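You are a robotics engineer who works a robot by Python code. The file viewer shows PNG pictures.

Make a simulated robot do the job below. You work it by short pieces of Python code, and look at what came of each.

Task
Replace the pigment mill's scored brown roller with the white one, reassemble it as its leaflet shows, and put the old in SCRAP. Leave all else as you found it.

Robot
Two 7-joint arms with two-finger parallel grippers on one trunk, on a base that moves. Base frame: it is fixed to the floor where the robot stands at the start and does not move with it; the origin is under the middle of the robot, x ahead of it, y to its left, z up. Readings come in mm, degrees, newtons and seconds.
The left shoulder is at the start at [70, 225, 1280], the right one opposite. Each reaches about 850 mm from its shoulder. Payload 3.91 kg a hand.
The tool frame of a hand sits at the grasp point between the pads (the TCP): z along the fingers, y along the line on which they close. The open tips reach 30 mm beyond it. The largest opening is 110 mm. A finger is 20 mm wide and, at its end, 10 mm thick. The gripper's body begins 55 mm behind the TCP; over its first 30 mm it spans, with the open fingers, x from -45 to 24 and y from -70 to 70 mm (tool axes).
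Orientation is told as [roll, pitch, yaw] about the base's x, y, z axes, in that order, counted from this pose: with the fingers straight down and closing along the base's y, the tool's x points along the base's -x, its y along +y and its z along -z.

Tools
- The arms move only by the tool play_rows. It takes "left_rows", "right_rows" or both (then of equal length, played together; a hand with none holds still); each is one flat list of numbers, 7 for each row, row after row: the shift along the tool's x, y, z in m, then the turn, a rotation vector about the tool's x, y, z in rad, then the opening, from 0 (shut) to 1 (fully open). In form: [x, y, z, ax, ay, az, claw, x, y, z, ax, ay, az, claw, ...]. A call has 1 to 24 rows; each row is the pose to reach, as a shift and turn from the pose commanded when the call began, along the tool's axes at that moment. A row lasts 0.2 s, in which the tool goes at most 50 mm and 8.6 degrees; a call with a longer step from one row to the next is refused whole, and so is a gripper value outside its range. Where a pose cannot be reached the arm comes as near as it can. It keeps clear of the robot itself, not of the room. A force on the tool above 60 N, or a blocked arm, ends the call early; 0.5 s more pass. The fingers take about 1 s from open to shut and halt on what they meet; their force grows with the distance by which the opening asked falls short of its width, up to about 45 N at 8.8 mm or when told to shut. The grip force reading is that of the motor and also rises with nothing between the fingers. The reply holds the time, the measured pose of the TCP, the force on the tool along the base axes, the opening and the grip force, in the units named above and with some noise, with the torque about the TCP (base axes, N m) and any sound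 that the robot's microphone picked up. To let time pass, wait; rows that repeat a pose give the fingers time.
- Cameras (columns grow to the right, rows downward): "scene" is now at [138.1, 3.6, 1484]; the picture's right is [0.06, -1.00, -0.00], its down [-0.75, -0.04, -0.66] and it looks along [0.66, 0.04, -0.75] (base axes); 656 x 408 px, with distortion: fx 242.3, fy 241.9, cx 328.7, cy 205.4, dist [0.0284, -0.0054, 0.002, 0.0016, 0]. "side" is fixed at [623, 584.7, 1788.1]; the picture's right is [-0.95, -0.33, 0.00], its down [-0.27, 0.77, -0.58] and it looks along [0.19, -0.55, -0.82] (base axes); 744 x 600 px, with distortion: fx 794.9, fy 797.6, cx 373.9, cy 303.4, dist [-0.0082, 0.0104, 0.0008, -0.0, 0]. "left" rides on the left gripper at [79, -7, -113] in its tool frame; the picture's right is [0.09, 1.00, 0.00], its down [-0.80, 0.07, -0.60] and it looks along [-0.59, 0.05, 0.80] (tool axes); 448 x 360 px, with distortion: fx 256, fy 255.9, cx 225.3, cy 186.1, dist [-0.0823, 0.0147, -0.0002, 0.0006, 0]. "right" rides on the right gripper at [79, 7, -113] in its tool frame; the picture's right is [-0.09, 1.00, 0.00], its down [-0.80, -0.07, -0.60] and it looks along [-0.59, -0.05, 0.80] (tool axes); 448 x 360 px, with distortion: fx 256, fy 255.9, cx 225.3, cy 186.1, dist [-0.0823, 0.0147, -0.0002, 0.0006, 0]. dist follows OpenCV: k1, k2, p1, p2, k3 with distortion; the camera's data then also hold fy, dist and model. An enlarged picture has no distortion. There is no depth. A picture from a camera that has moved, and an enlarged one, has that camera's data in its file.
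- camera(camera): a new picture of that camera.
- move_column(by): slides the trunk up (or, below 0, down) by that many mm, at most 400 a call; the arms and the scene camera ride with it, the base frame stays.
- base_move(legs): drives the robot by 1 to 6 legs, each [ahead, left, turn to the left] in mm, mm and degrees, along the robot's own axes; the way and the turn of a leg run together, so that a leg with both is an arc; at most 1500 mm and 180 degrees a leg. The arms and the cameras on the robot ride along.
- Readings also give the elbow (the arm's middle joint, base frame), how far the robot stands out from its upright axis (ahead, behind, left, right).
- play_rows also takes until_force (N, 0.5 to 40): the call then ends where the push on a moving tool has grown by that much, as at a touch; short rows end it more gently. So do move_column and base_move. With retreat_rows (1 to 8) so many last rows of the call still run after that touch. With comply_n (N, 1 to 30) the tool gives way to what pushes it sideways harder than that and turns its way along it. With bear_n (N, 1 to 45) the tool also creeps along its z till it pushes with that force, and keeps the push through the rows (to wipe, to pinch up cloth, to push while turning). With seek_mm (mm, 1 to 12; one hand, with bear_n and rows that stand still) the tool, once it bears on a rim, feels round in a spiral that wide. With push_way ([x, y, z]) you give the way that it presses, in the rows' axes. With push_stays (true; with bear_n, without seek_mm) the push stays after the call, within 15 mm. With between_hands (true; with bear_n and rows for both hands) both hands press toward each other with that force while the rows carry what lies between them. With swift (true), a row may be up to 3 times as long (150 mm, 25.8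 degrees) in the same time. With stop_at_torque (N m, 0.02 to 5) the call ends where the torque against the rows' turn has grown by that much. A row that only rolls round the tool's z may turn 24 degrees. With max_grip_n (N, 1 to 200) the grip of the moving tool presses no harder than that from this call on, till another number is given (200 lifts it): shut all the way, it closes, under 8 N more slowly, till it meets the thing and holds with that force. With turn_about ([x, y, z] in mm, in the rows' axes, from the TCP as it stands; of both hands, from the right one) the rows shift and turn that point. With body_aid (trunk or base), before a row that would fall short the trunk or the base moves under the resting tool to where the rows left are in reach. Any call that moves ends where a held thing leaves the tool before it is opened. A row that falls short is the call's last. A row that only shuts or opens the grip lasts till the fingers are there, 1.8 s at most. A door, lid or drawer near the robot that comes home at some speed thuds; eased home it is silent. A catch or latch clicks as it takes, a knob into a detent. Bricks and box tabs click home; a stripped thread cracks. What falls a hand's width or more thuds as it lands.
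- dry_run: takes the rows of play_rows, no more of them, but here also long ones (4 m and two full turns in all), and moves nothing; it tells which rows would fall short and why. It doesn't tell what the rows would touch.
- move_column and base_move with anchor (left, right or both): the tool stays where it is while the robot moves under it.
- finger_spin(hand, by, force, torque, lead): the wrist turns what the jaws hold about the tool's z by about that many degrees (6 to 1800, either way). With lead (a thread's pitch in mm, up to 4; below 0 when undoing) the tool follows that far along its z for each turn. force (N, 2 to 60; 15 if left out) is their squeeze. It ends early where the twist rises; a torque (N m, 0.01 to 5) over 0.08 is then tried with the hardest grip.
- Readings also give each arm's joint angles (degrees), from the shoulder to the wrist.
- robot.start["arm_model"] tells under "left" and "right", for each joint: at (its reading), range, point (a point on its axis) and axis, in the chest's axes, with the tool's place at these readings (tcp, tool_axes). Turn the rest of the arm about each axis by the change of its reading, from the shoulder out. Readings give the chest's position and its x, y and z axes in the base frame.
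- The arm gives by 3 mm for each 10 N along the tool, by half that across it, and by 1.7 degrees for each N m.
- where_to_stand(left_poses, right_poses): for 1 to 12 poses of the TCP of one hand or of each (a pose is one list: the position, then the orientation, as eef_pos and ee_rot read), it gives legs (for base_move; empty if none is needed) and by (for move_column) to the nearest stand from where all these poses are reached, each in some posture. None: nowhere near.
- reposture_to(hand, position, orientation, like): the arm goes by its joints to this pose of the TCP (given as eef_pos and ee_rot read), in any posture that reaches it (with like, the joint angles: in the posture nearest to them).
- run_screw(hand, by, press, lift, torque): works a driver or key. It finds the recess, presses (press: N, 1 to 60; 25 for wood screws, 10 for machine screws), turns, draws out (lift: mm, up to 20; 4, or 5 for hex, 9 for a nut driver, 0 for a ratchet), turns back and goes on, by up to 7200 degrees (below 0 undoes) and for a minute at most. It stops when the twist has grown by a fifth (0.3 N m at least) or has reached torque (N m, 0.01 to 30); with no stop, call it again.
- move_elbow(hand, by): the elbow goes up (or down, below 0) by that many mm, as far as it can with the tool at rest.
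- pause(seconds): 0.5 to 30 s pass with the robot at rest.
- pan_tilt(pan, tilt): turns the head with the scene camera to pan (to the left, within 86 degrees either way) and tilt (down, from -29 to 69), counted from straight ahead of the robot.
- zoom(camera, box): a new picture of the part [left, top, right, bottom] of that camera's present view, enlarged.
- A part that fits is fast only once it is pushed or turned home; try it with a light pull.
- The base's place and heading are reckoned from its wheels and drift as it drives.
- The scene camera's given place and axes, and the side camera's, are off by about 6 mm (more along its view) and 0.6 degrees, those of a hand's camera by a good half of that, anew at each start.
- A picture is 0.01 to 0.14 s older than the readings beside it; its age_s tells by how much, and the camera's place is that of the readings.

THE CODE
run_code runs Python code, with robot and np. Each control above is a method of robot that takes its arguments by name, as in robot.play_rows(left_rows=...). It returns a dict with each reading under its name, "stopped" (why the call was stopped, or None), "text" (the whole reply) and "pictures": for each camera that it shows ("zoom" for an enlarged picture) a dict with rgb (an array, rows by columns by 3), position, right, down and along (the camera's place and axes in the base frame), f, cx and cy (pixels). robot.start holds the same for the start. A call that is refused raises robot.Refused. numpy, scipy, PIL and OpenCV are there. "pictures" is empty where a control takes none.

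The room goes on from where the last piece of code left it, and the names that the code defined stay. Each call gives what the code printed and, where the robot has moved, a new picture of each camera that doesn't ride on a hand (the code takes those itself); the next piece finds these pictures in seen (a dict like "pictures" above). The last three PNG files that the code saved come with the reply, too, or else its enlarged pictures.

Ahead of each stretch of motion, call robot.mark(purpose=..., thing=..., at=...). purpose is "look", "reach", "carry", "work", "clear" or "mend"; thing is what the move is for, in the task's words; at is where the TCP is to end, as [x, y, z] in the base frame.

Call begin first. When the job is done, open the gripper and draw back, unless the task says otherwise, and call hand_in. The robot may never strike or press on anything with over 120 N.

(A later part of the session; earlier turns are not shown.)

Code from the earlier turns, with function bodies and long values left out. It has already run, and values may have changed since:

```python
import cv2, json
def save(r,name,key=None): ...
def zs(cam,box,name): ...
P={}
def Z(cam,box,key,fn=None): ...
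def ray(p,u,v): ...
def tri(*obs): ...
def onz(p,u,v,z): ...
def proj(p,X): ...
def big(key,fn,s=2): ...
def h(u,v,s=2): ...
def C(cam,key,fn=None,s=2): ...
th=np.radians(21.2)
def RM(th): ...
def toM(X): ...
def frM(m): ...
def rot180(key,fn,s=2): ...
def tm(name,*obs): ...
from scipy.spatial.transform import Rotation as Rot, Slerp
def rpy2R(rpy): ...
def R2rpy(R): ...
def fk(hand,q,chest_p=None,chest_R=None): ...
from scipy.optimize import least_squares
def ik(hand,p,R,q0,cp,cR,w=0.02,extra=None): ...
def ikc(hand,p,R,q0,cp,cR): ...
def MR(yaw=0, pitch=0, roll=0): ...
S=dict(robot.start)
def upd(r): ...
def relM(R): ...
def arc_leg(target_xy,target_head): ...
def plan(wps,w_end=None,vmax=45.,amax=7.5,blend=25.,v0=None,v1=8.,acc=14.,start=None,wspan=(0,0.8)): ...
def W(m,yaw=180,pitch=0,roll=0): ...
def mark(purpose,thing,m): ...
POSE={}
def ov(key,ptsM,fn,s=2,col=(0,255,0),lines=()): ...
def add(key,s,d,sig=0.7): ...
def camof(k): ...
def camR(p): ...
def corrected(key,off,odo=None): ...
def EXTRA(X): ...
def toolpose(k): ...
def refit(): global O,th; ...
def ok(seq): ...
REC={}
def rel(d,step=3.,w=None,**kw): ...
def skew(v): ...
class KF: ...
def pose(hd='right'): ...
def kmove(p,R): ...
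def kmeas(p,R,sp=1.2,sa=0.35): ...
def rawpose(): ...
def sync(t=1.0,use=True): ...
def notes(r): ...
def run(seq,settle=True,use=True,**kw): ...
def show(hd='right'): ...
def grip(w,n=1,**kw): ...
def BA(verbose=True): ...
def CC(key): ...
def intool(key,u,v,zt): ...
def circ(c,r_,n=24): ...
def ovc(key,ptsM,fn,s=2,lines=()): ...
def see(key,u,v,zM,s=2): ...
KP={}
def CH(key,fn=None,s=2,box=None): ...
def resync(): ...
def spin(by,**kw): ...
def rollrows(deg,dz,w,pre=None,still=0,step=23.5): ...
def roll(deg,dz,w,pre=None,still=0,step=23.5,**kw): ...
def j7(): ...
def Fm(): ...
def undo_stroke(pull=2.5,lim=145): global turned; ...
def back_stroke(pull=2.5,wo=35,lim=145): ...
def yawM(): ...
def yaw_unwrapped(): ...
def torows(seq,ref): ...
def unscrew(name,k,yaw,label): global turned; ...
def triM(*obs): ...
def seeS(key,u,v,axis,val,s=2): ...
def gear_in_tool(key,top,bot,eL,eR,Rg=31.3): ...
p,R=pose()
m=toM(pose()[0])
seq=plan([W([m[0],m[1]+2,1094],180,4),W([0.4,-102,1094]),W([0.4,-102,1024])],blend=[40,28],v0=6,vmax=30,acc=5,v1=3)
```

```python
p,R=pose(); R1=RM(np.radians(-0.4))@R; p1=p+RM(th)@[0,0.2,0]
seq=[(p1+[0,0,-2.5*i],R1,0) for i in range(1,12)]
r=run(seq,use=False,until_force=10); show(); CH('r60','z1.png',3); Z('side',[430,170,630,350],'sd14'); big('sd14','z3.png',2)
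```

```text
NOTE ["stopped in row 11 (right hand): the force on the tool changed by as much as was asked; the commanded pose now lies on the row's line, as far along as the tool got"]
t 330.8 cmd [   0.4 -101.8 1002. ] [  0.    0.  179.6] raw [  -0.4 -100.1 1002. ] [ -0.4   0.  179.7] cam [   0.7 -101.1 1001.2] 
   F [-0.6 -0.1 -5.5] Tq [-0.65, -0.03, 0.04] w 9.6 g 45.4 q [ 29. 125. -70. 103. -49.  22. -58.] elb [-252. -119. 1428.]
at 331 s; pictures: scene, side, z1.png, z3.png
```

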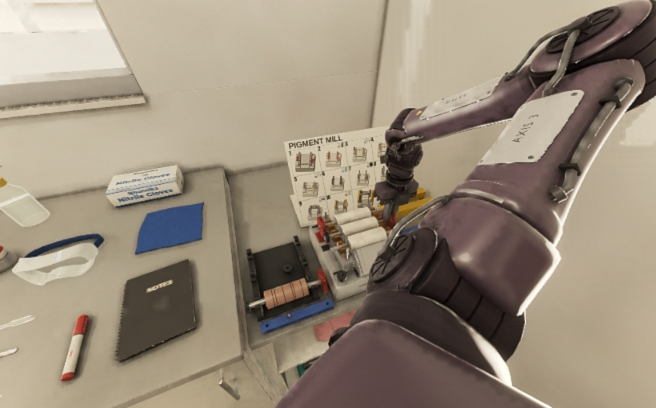

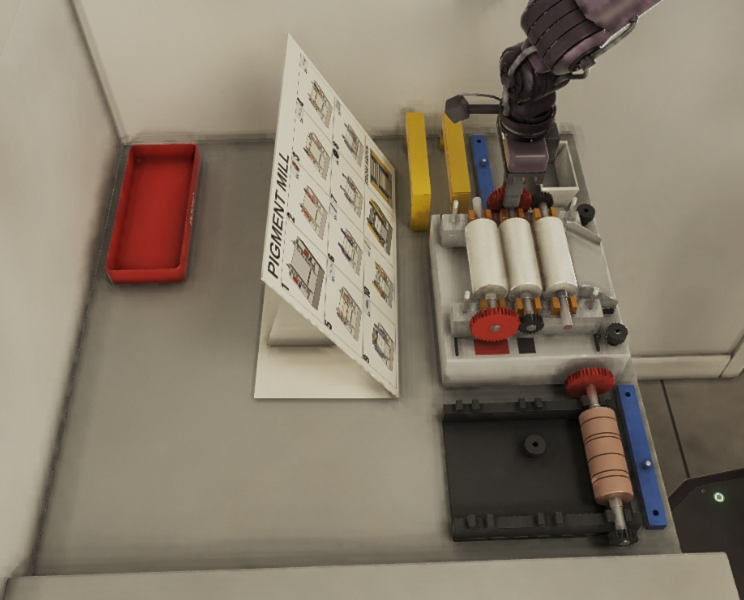

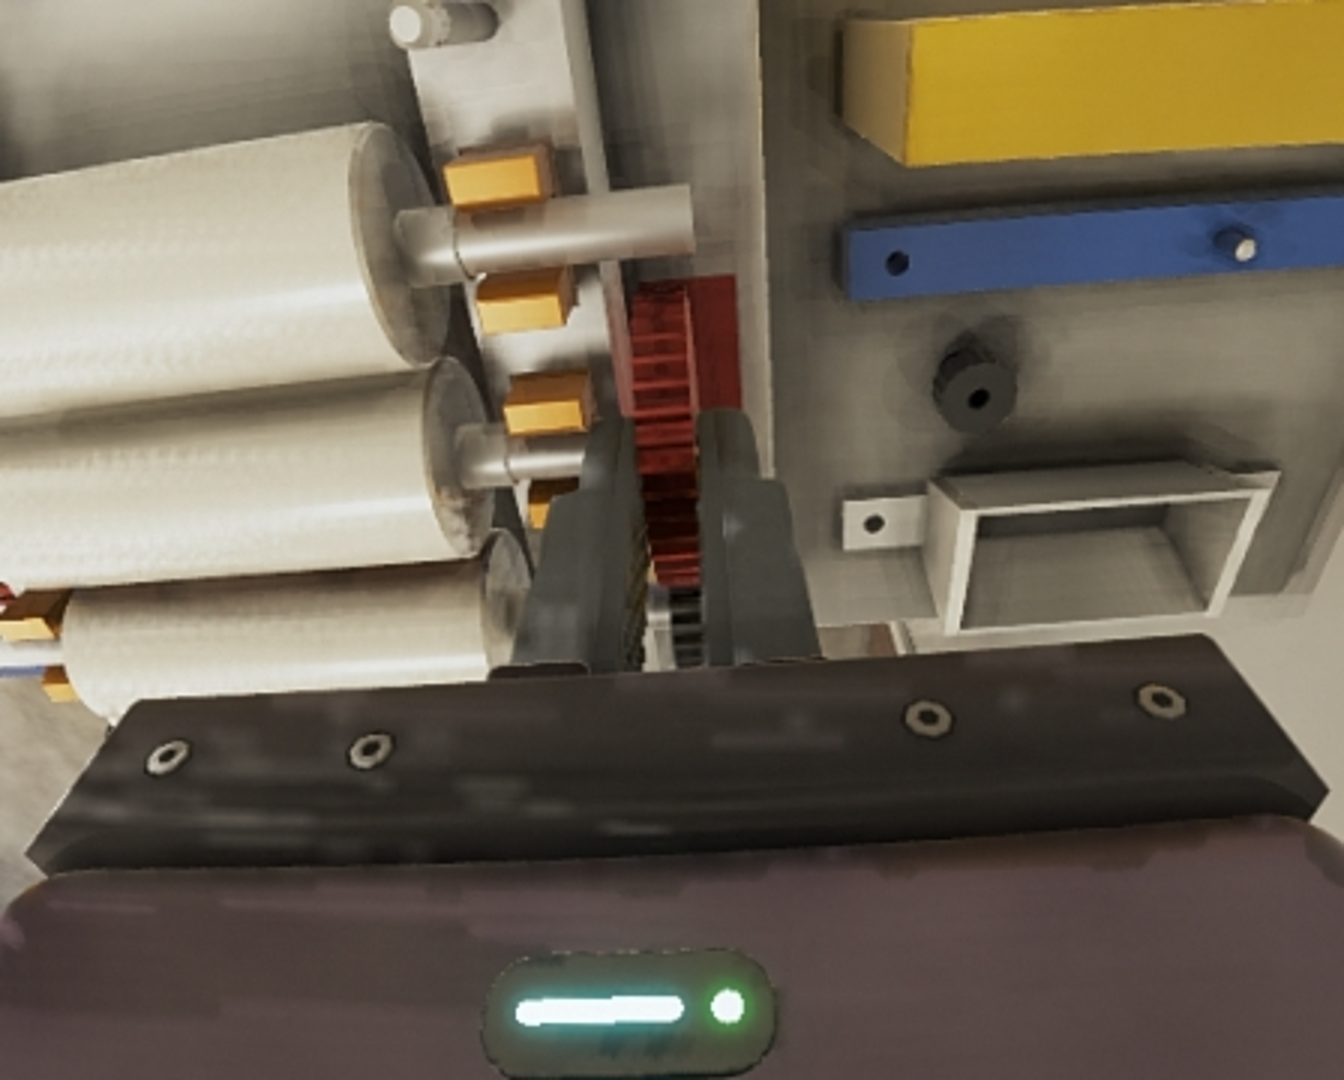

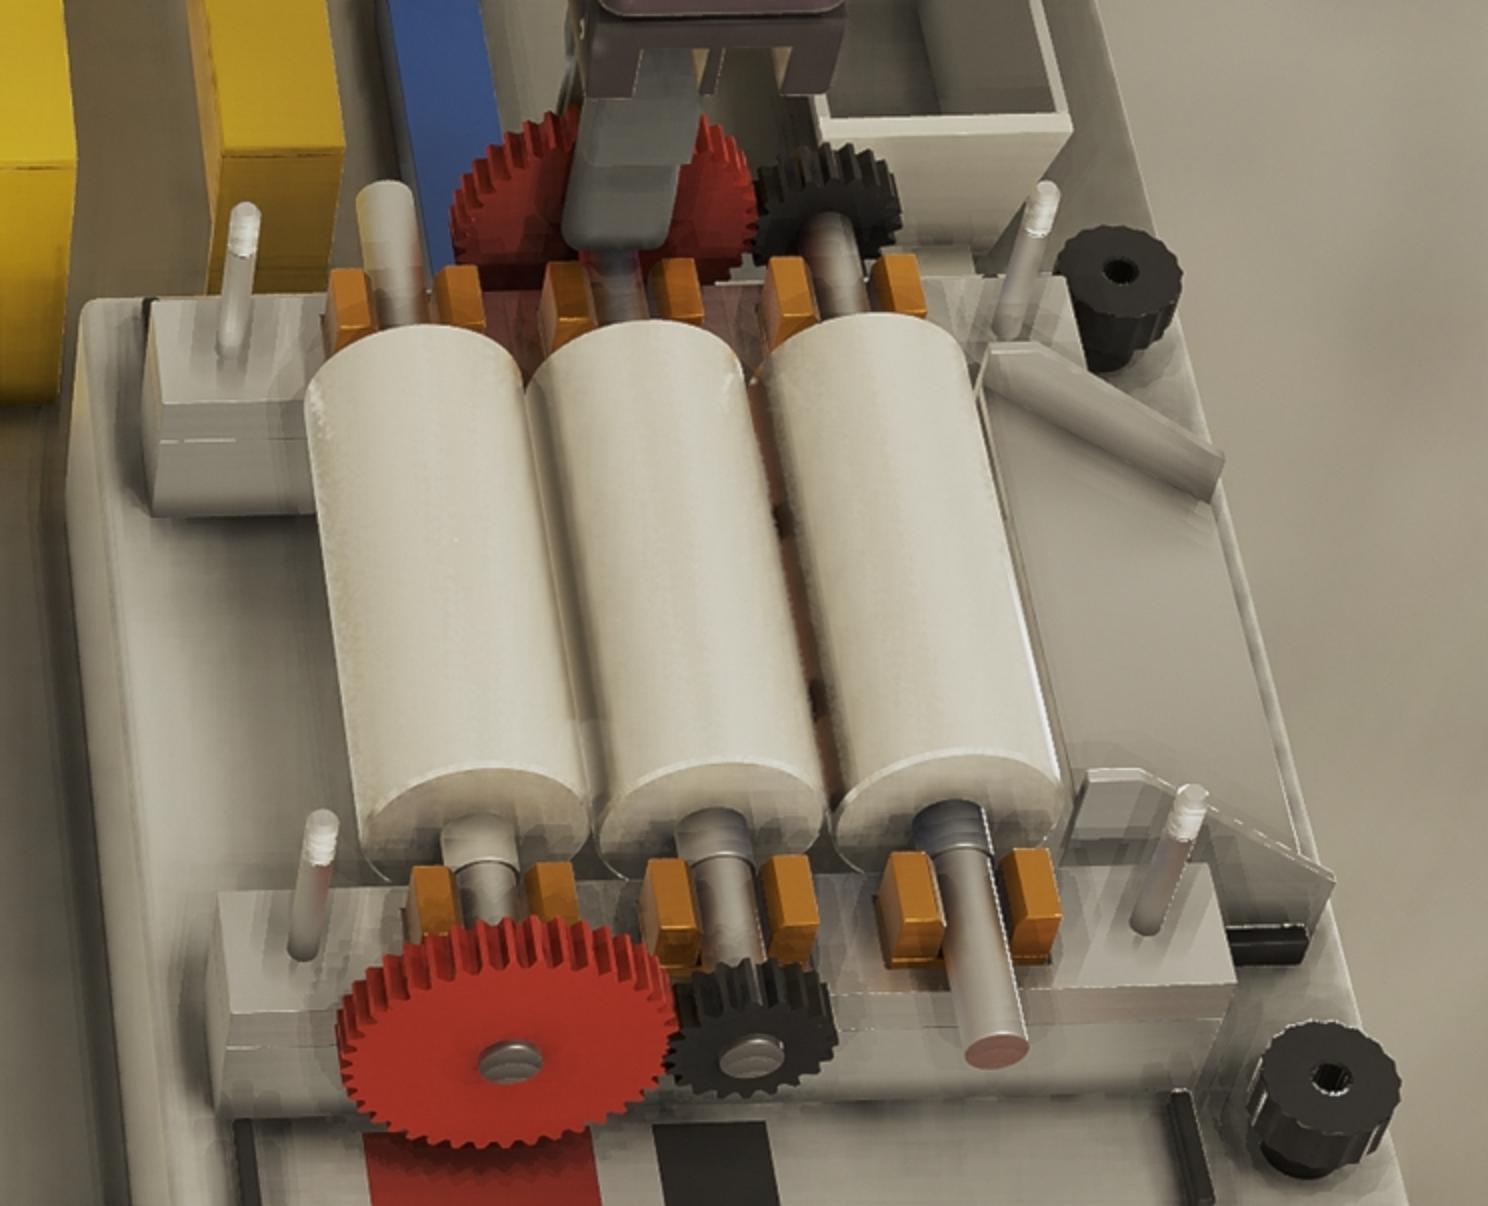

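```python
p,R=pose(); p1=p+RM(th)@[0,-0.4,-2.0]
run([(p+(p1-p)*f,R,0) for f in (0.5,1,1)],settle=False); print(S['right_force'],S['right_torque'])
m=toM(pose()[0]); mark('clear','white roller',m+[0,0,45]); grip(20); show(); CH('r61','z1.png',2)
pk,Rk=REC['barR_park']; mk=toM(pk); print(mk)
seq=plan([W(m+[0,0,50],180),W([3,-165,1055],130),(pk+[0,0,110],Rk),(pk+[0,0,0],Rk)],blend=[18,25,25],v1=3,w_end=32,wspan=(0.2,0.6),amax=8.4)
if ok(seq):
    mark('reach','right blue bar',mk); r=run(seq); show(); CH('r62','z2.png',2); Z('side',[430,170,630,350],'sd15'); big('sd15','z3.png',2)
```

```text
[1.4, 0.0, -0.8] [-0.36, -0.14, -0.01]
meanF [ 0.  -0.1 -1.1]
t 333.8 cmd [   0.6 -102.6 1001.4] [ -0.   -0.  179.6] raw [  -0.4 -103.5 1001.4] [ -0.2  -0.1 179.8] cam [   1.8 -104.3 1002.6] 
   F [0.1 0.7 0. ] Tq [0.03, 0.03, -0.02] w 19.5 g 0.4 q [ 29. 125. -70. 102. -49.  23. -58.] elb [-253. -117. 1427.]
[   5.4 -174.9  883.3]
t 338.1 cmd [   5.3 -175.   882.2] [-0.1  0.  90. ] raw [   3.9 -175.3  880.2] [-0.2  0.  89.9] cam [   6.1 -175.6  881. ] 
   F [ 0.3  0.2 -0.2] Tq [-0.01, -0.02, 0.0] w 31.4 g 0.3 q [ 46. 108. -97.  81. -41.  19.  20.] elb [-216. -134. 1340.]
at 338 s; pictures: scene, side, z1.png, z2.png, z3.png
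```

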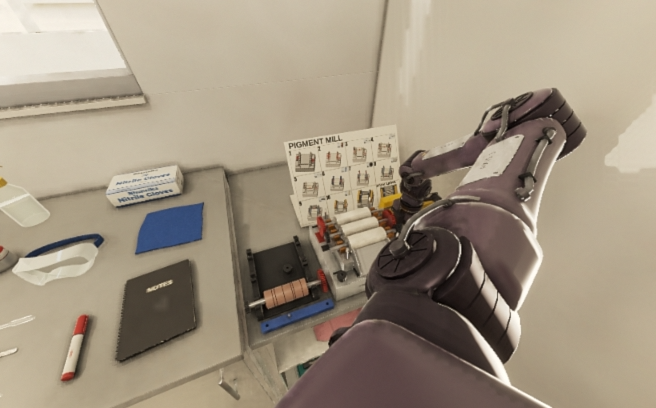

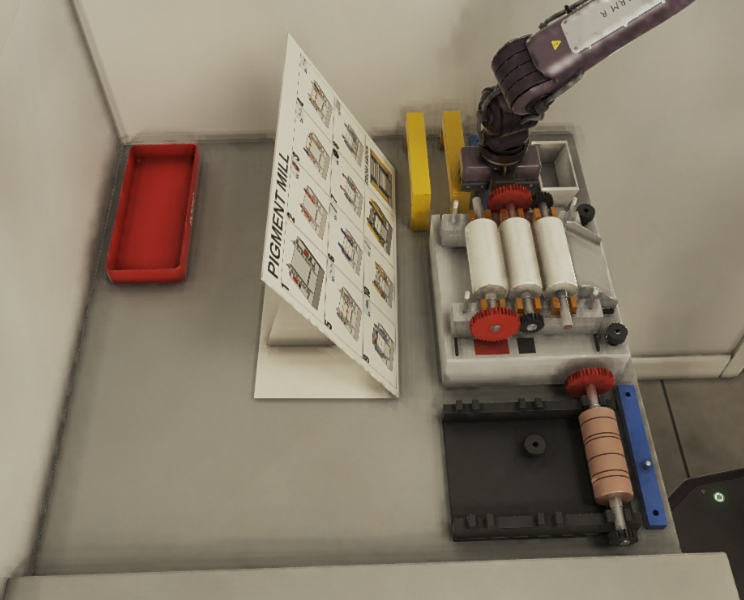

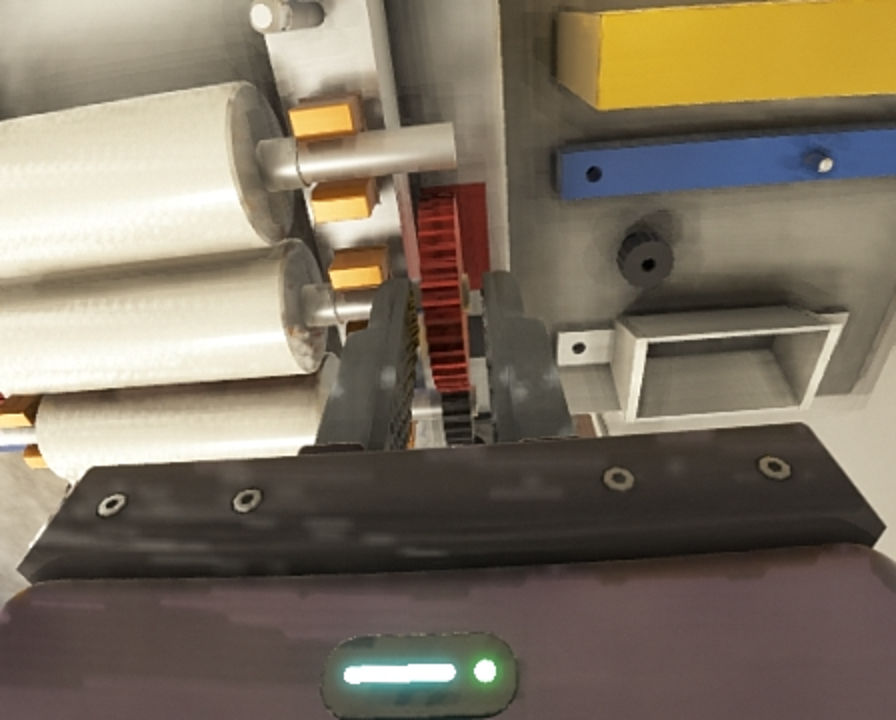

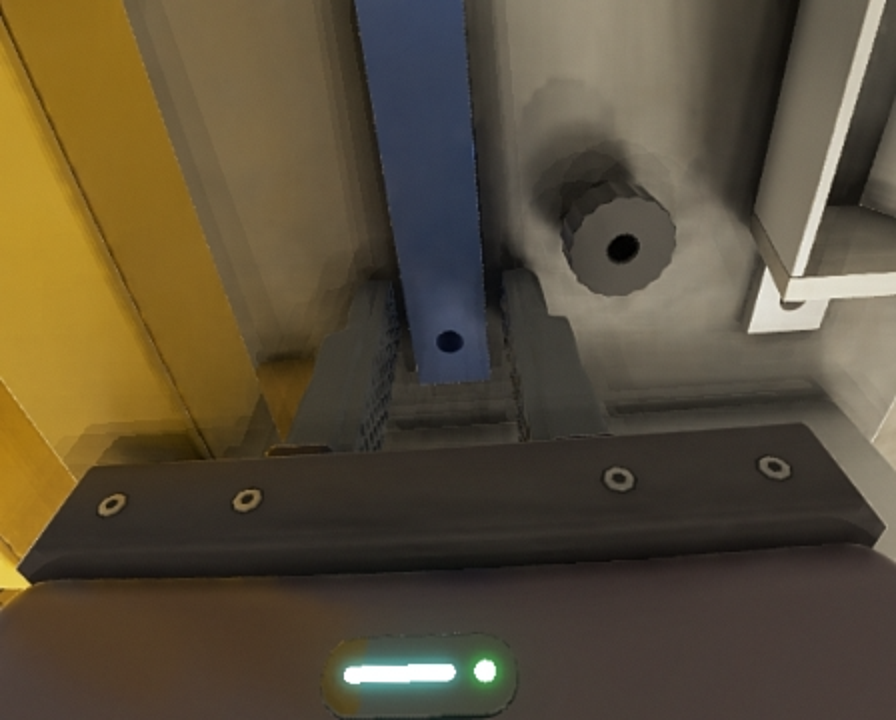

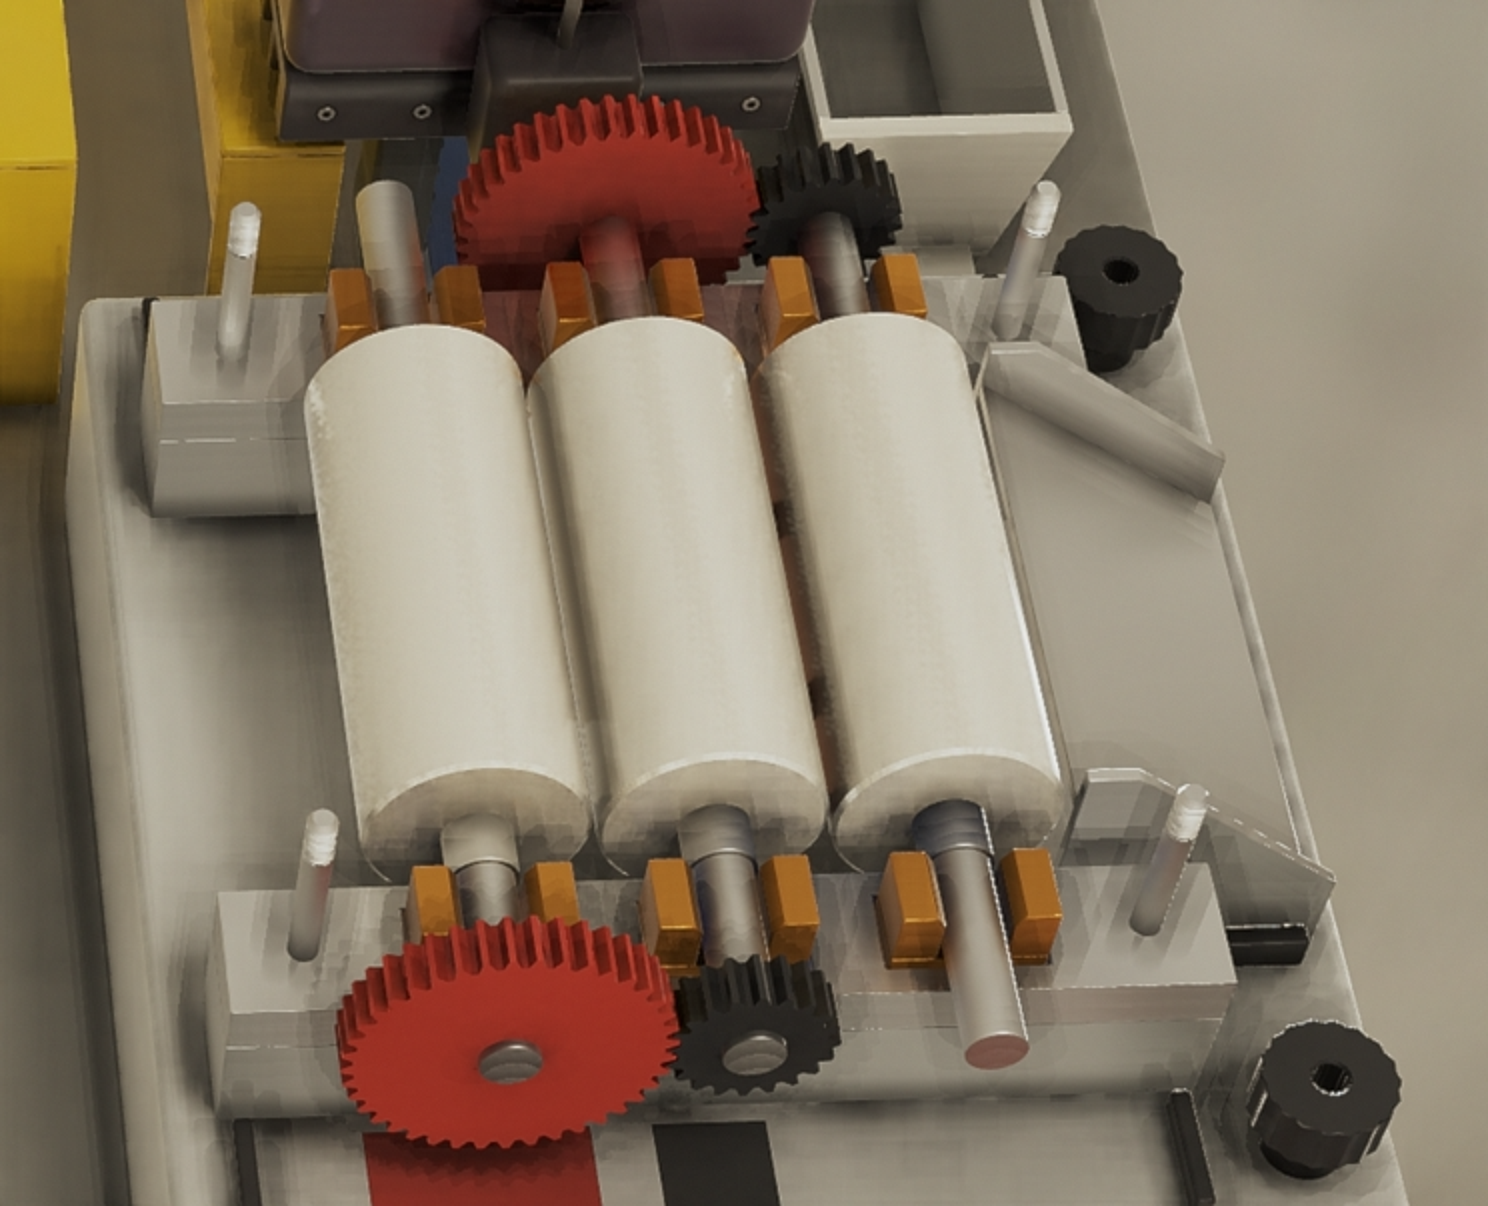

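```python
p,R=pose(); run([(p+[0,0,2.0],R,26.)],settle=False); grip(0); show(); CH('r63'); CH('r63z','z1.png',2,box=[165,85,285,181])
hp,hR=REC['barR_home']; mh=toM(hp); m=toM(pose()[0])
seq=plan([W(m+[0,0,150],90),W([-35,-130,1058],145),(hp+[0,0,52],hR),(hp+[0,0,31],hR)],blend=[35,30,10],v0=6,amax=7,v1=4)
if ok(seq):
    mark('carry','right blue bar',mh); r=run(seq); show(); CH('r64','z2.png',3); Z('side',[430,150,610,250],'sd16'); big('sd16','z3.png',2)
```

```text
meanF [0.1 0.1 0.4]
t 339.8 cmd [   5.5 -175.1  883.8] [-0.   0.  90.1] raw [   4.6 -176.1  883.2] [ 0.1  0.  90. ] cam [   6.9 -175.2  882.5] 
   F [ 0.3 -0.6 -0.1] Tq [0.14, 0.03, 0.03] w 21.9 g 44.8 q [ 45. 108. -96.  81. -42.  19.  20.] elb [-216. -133. 1340.]
t 344.5 cmd [ -76.3  -75.8 1035.9] [  0.   0. 180.] raw [ -76.4  -74.8 1035. ] [   0.    -0.1 -180. ] cam [ -77.1  -74.4 1034.4] 
   F [ 0.3  0.8 -1. ] Tq [-0.04, 0.12, -0.03] w 21.9 g 45.1 q [ 38. 139. -74. 122. -51.  19. -55.] elb [-321. -118. 1459.]
at 344 s; pictures: scene, side, z1.png, z2.png, z3.png
```

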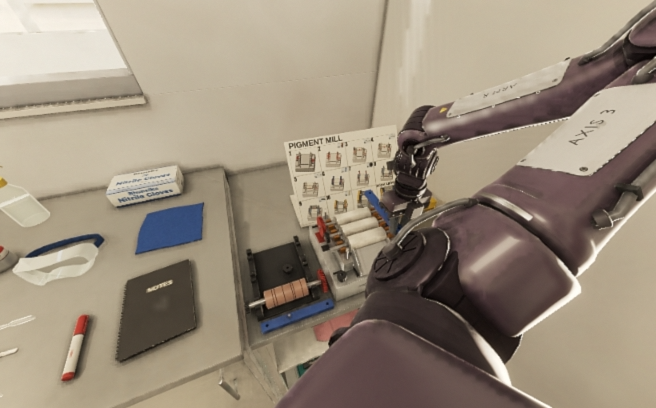

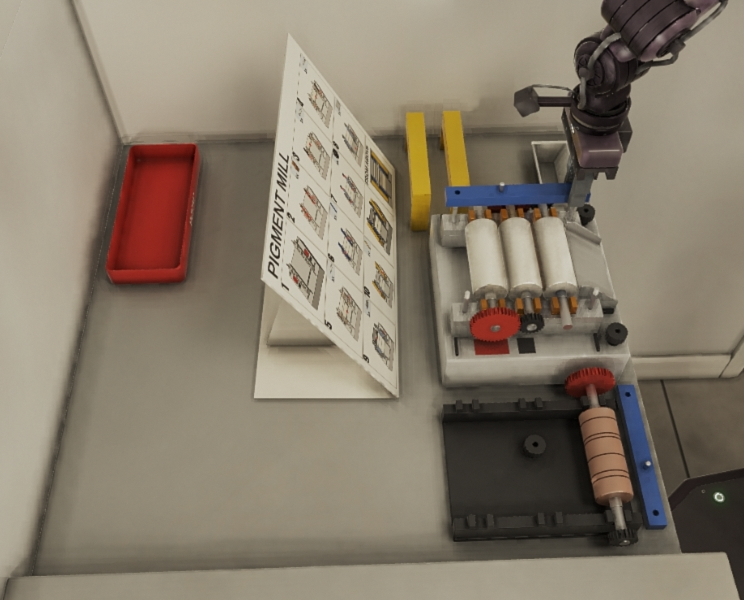

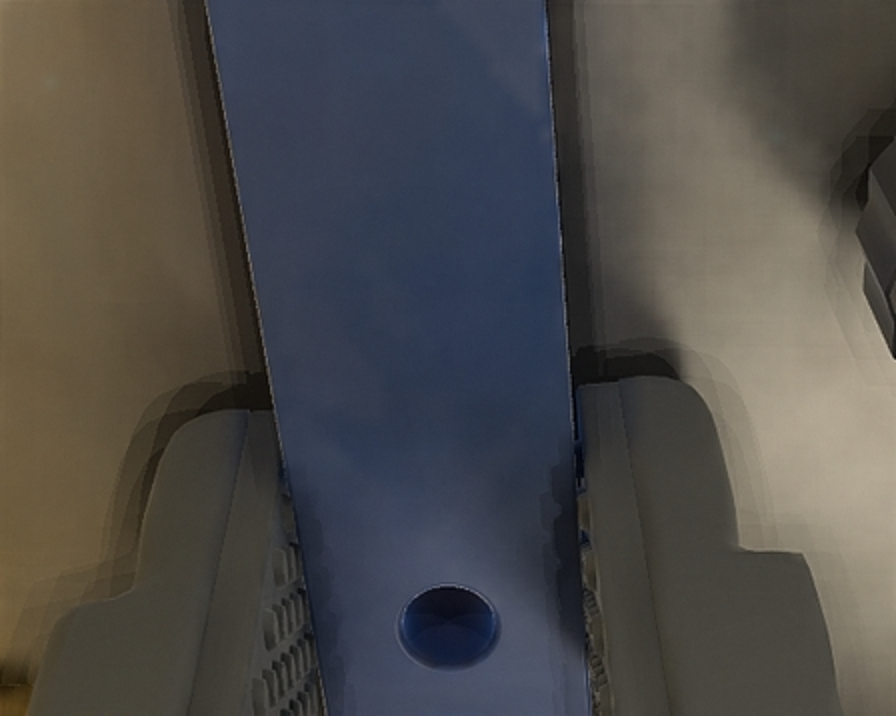

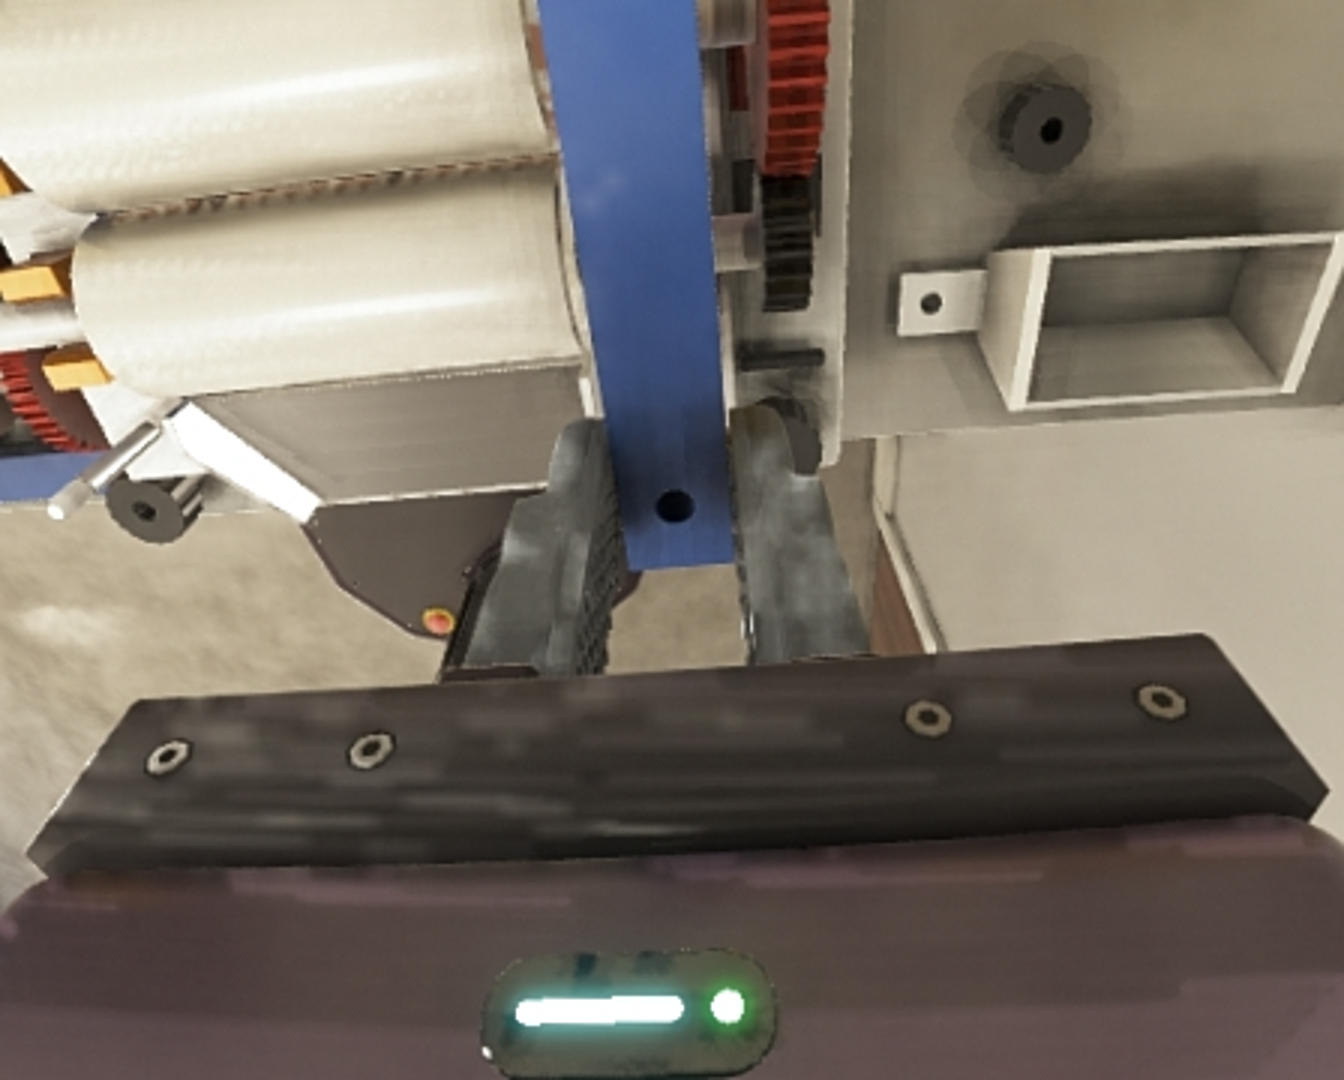

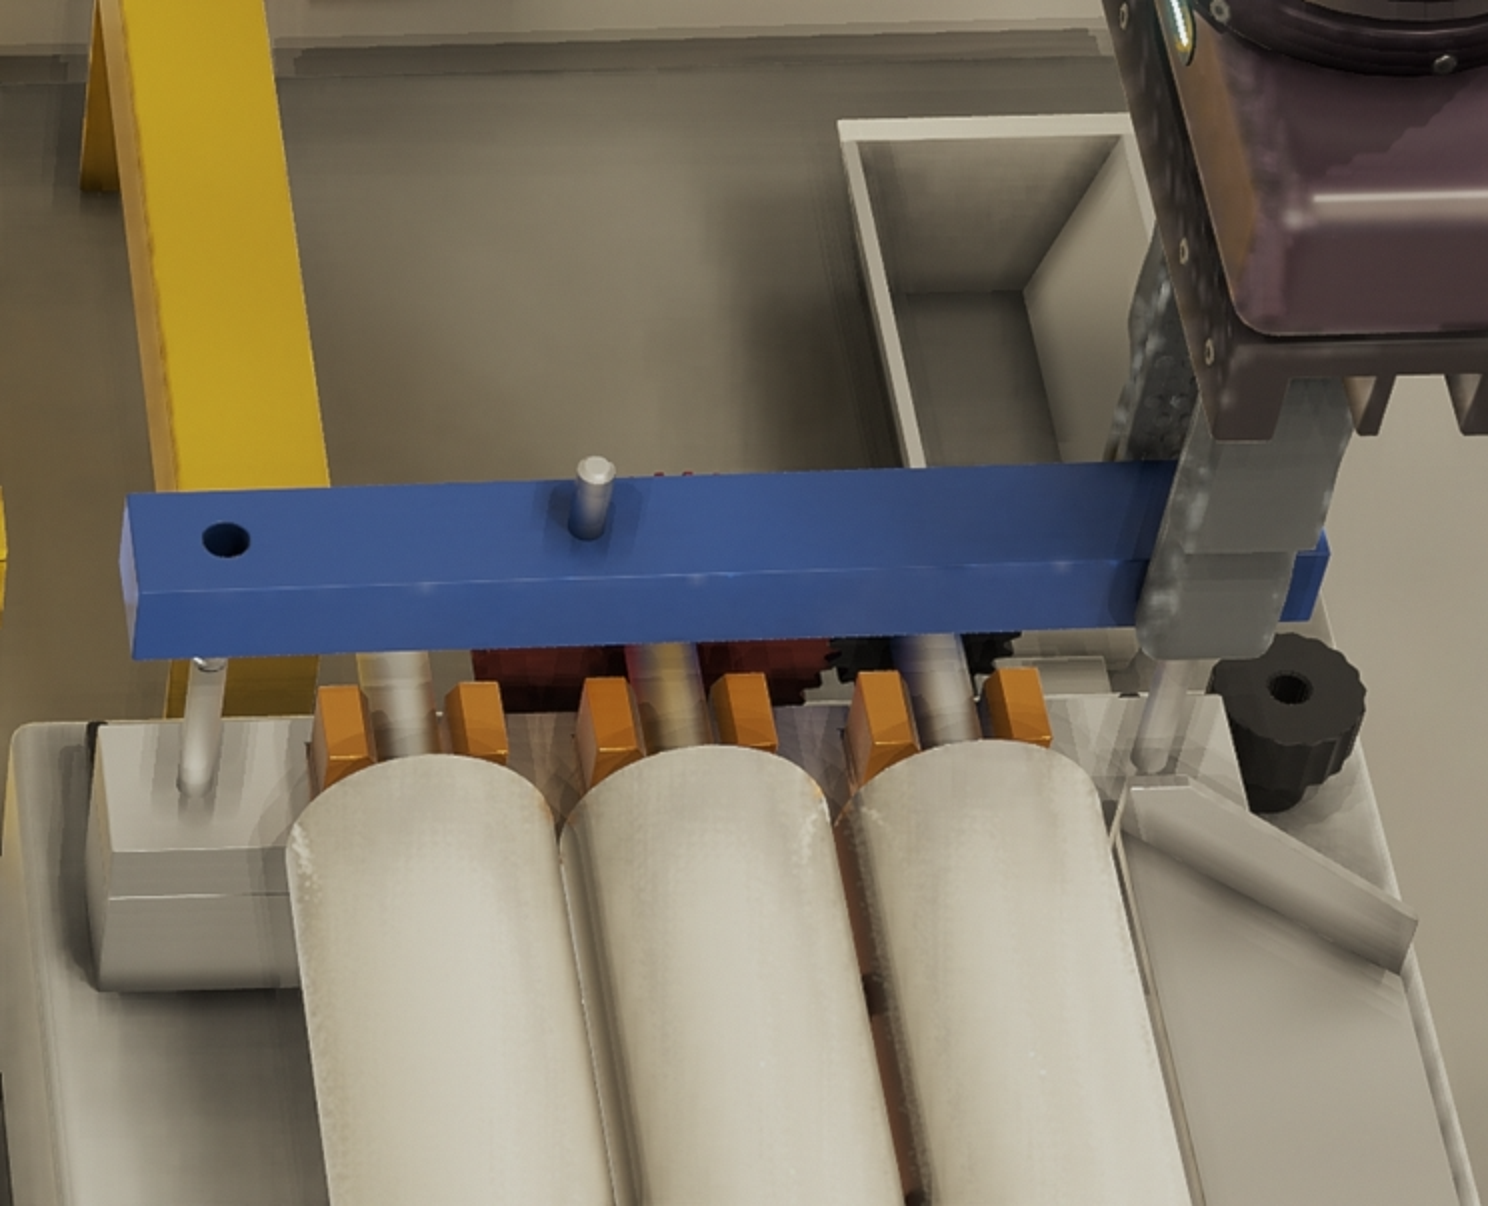

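```python
def camAt(key,p,R):
    """calibrated camera of picture key if the tool were at (p,R)"""
    cc=CC(key); p0,R0_=POSE[key]; A=R@R0_.T; o=dict(cc); o['position']=p+A@(cc['position']-p0)
    for n in ('right','down','along'): o[n]=A@cc[n]
    return o
def projN(c,X):
    d=X-c['position']; z=d@c['along']; x=d@c['right']/z; y=d@c['down']/z
    if c.get('dist') is not None:
        k1,k2,p1,p2,k3=c['dist']; r2=x*x+y*y; s=1+k1*r2+k2*r2*r2
        x,y=x*s+2*p1*x*y+p2*(r2+2*x*x), y*s+p1*(r2+2*y*y)+2*p2*x*y
    return np.stack([c['cx']+c['f']*x,c['cy']+c.get('fy',c['f'])*y],-1)
def ortho(key,c,Xc,half=10,res=0.2):
    g=np.arange(-half,half+1e-6,res); U,V=np.meshgrid(g,g); X=Xc+np.stack([U,V,0*U],-1)@RM(th).T
    uv=projN(c,X).astype(np.float32); im=cv2.cvtColor(P[key]['rgb'],cv2.COLOR_RGB2GRAY).astype(np.float32)
    return np.log(cv2.remap(im,uv[...,0],uv[...,1],cv2.INTER_CUBIC,borderMode=cv2.BORDER_REPLICATE).clip(3,255)+10)
def relpose(ref,refpose,cur,ptsM,half=9,verbose=True):
    """ptsM: mill points visible in both; returns true tool pose of cur, in the frame in which refpose is true"""
    cr=camAt(ref,*refpose); p,R=KP[cur]; p0,R0_=p.copy(),R.copy()
    for it in range(2):
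        cc=camAt(cur,p,R); obs=[]
        for m in ptsM:
            Xc=frM(m); a=ortho(ref,cr,Xc,half); b=ortho(cur,cc,Xc,half+5)
            sc=cv2.matchTemplate(b,a,cv2.TM_CCOEFF_NORMED); _,mx,_,(i,j)=cv2.minMaxLoc(sc)
            d=(np.array([i,j])-(sc.shape[0]-1)/2)*0.2
            if mx>0.7: obs.append((Xc,projN(cc,Xc+RM(th)@np.r_[d,0]),mx,d))
        def f(x):
            c=camAt(cur,p0+x[:3],Rot.from_rotvec(np.radians(x[3:])).as_matrix()@R0_)
            return np.r_[np.concatenate([(projN(c,o[0])-o[1])/0.3 for o in obs]),x[:3]/[2,2,1.2],x[3:]/[.15,.15,.4]]
        s=least_squares(f,np.zeros(6),loss='soft_l1'); p=p0+s.x[:3]; R=Rot.from_rotvec(np.radians(s.x[3:])).as_matrix()@R0_
    if verbose:
        with np.printoptions(precision=2): print('n',len(obs),'scores',np.array([o[2] for o in obs]),'res',np.abs(s.fun[:-6]).max()*0.3,'delta',RM(th).T@s.x[:3],RM(th).T@s.x[3:],'pose',toM(p),relM(R))
    return p,R
def baredges(key,rows=range(4,150,4),ztop=18.7):
    im=P[key]['rgb'].astype(float); b=im[...,2]-im[...,0]; out=[]
    for r_ in rows:
        c0=int(208+ (r_/150)*14); row=cv2.GaussianBlur(b[r_:r_+1],(3,1),0)[0]; ref=np.median(row[c0-8:c0+8])
        L=c0
        while row[L]>ref*0.4 and L>150: L-=1
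        Rr=c0
        while row[Rr]>ref*0.4 and Rr<290: Rr+=1
        xl=L+(ref*0.4-row[L])/(row[L+1]-row[L]); xr=Rr-(ref*0.4-row[Rr])/(row[Rr-1]-row[Rr])
        a=intool(key,xl,r_,ztop); c=intool(key,xr,r_,ztop); out.append([(a[0]+c[0])/2,(a[1]+c[1])/2,c[1]-a[1]])
    out=np.array(out); good=np.abs(out[:,2]-np.median(out[:,2]))<0.5; co=np.polyfit(out[good,0],out[good,1],1)
    return round(float(np.degrees(co[0])),2),round(float(co[1]),2),round(float(np.median(out[:,2])),2),int(good.sum())
for k in ('r41','r42','r43','r46','r47','r63','r64'): print(k,baredges(k,rows=range(4,130,3)))
fr=[see('r45',1092,143,868,3),see('r45',954,328,850,3),see('r45',1045,446,887,3),see('r45',1083,273,887,3),see('r45',838,396,920,3),see('r45',92,566,938,3),see('r45',130,458,972.5,3),see('r45',275,570,940,3)]
print(np.array(fr))
pt,Rt=relpose('r46',REC['barR_home'],'r64',fr); print('home',mh,relM(hR))
print('rear hole by side cam',seeS('sd16',226,540,1,-75.3),seeS('sd16',226,540,2,1015),'stud',seeS('sd16',197,782,1,-75.3))
```

```text
r41 (0.43, -0.03, 21.47, 41)
r42 (0.47, -0.13, 21.39, 41)
r43 (0.44, -0.09, 21.55, 42)
r46 (-0.45, 0.08, 21.52, 42)
r47 (-0.54, 0.33, 21.22, 42)
r63 (-0.64, 0.14, 21.54, 39)
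r64 (-0.28, -0.27, 21.38, 42)
[[ -39.7 -200.5  868. ]
 [-100.5 -171.3  850. ]
 [-129.5 -194.6  887. ]
 [ -72.  -195.7  887. ]
 [ -90.3 -118.3  920. ]
 [-115.1  104.5  938. ]
 [ -65.2   42.   972.5]
 [-120.2   45.5  940. ]]
n 8 scores [0.99 0.99 0.95 0.98 0.98 0.96 0.88 0.89] res 0.8898688905502469 delta [-0.08  0.31 -2.18] [0.12 0.04 0.14] pose [ -76.39  -75.45 1033.67] [  -0.07   -0.   -179.89]
home [ -76.1  -76.1 1005.3] [  0.   0. 180.]
rear hole by side cam [  80.1  -75.3 1012.4] [  80.5  -72.8 1015. ] stud [ 80.3 -75.3 953.8]
at 344 s; pictures: none, as the robot has not moved
```

```python
p,R=pose(); R1=RM(np.radians(-0.2))@R; p1=p+RM(th)@[0,-0.55,0]
dz=[1.5,3,4.5,6,7.5,9,11,14,17,20,23,26,28,30,32,33.5]
r=run([(p1+[0,0,-d_],R1,0) for d_ in dz],use=False,until_force=6); show(); CH('r65z','z1.png',2,box=[165,85,285,181]); Z('side',[430,150,610,250],'sd17'); big('sd17','z3.png',2)
```

```text
NOTE ["stopped in row 16 (right hand): the force on the tool changed by as much as was asked; the commanded pose now lies on the row's line, as far along as the tool got"]
t 348.3 cmd [ -76.3  -76.3 1006.5] [  0.    0.  179.8] raw [ -78.4  -75.  1006.5] [  0.    0.1 179.6] cam [ -75.8  -76.5 1005.8] 
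   F [-0.   1.7  0.2] Tq [0.03, 0.15, 0.01] w 21.9 g 44.8 q [ 38. 135. -78. 121. -48.  16. -54.] elb [-310. -124. 1448.]
at 348 s; pictures: scene, side, z1.png, z3.png
```

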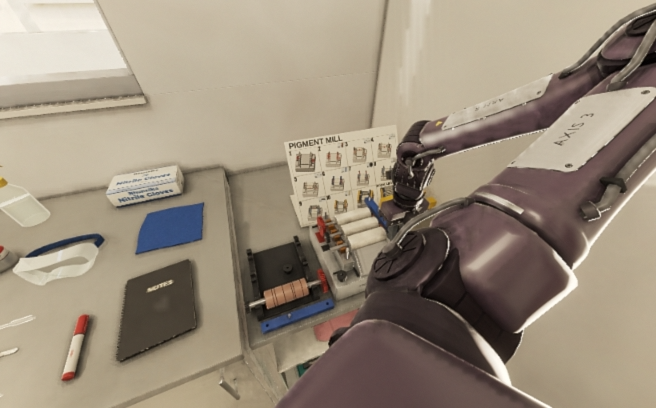

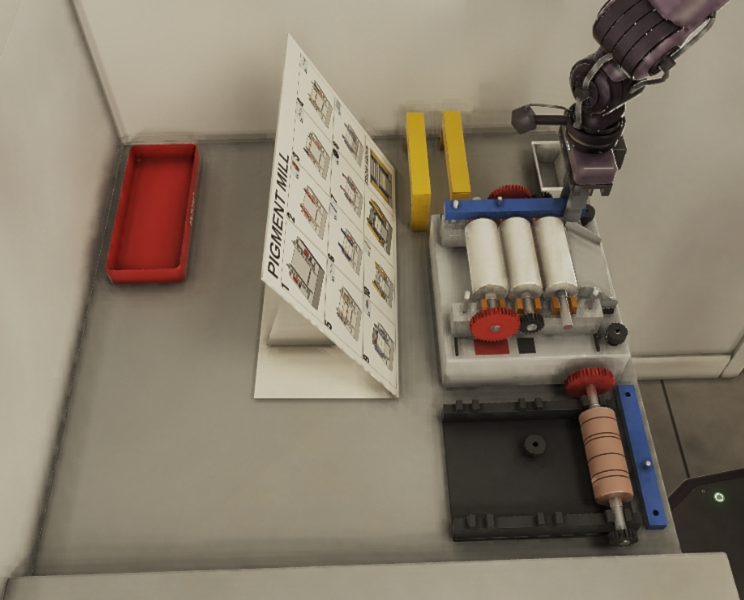

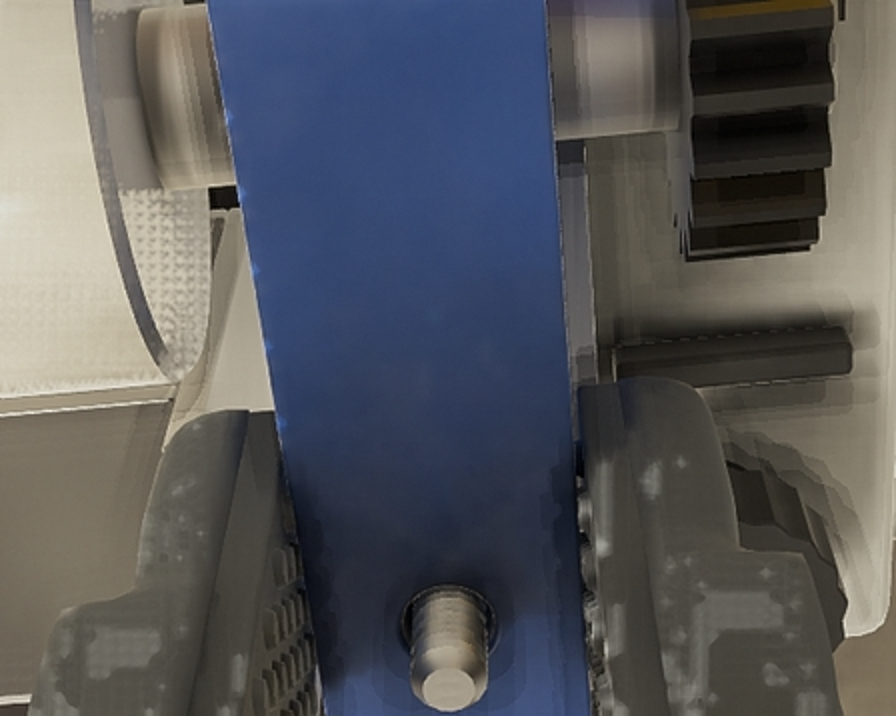

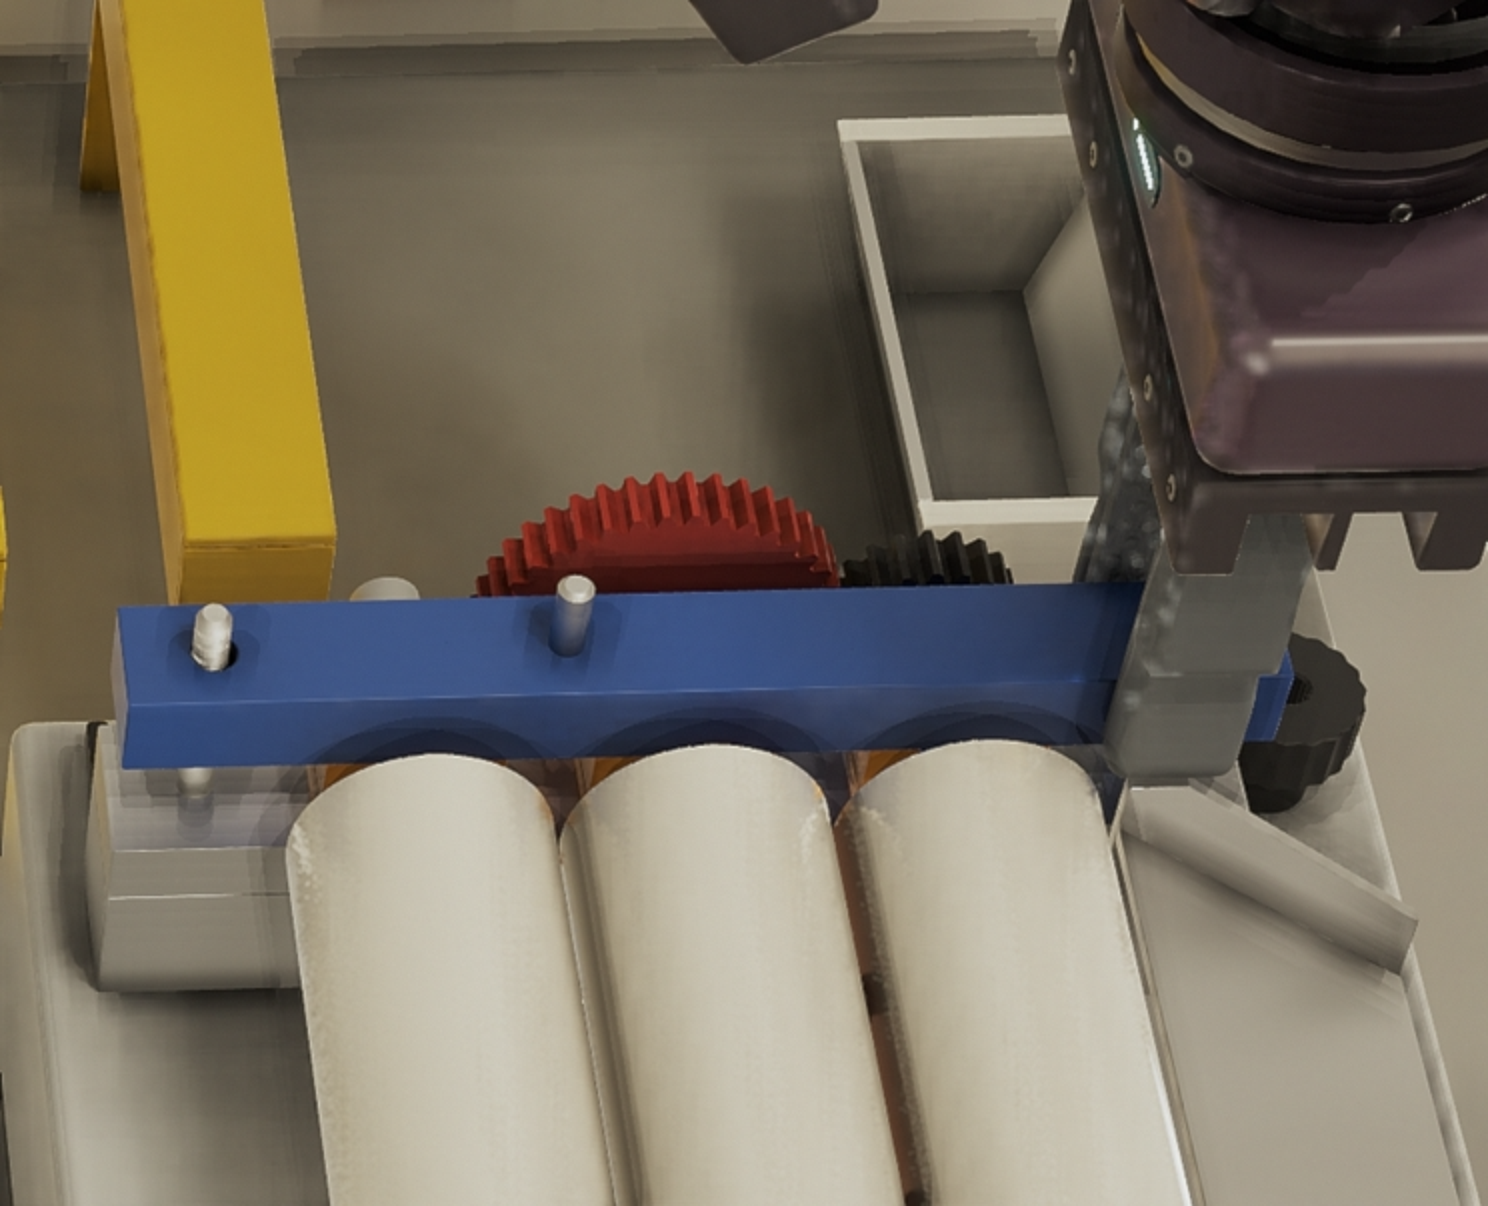

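```python
m=toM(pose()[0]); mark('clear','right blue bar',m+[0,0,45]); grip(31); CH('r66z','z1.png',2,box=[165,85,285,181])
pk,Rk=REC['barL_park']; mk=toM(pk)
seq=plan([W(m+[0,0,50],180),W([-110,80,1055],235),(pk+[0,0,115],Rk),(pk,Rk)],blend=[20,40,30],v1=3,w_end=32,amax=8.4)
if ok(seq):
    mark('reach','left blue bar',mk); r=run(seq); show(); CH('r67','z2.png',2)
    fl=[see('r44',642,296,889),see('r44',735,290,889),see('r44',450,335,863.5),see('r44',545,240,879)]
    pt,Rt=relpose('r44',REC['barL_park'],'r67',fl,half=8); print(mk)
```

```text
meanF [ 0.  -0.6  2.1]
t 352.9 cmd [-136.8  155.1  884.5] [  0.    0.1 -90. ] raw [-139.5  157.2  885.3] [  0.1   0.  -89.9] cam [-138.2  155.3  884.7] 
   F [-4.6 -0.8  6.4] Tq [0.06, -0.15, -0.01] w 30.2 g 0.0 q [  13.   92.  -49.  130.  -60.  -21. -107.] elb [-161.  -97. 1288.]
n 2 scores [0.96 0.97] res 0.08871516765967158 delta [-1.91  0.68 -0.23] [ 0.02  0.   -0.2 ] pose [-138.76  155.77  884.26] [  0.04   0.1  -90.2 ]
[-136.2  155.   884.1]
at 353 s; pictures: scene, side, z1.png, z2.png
```

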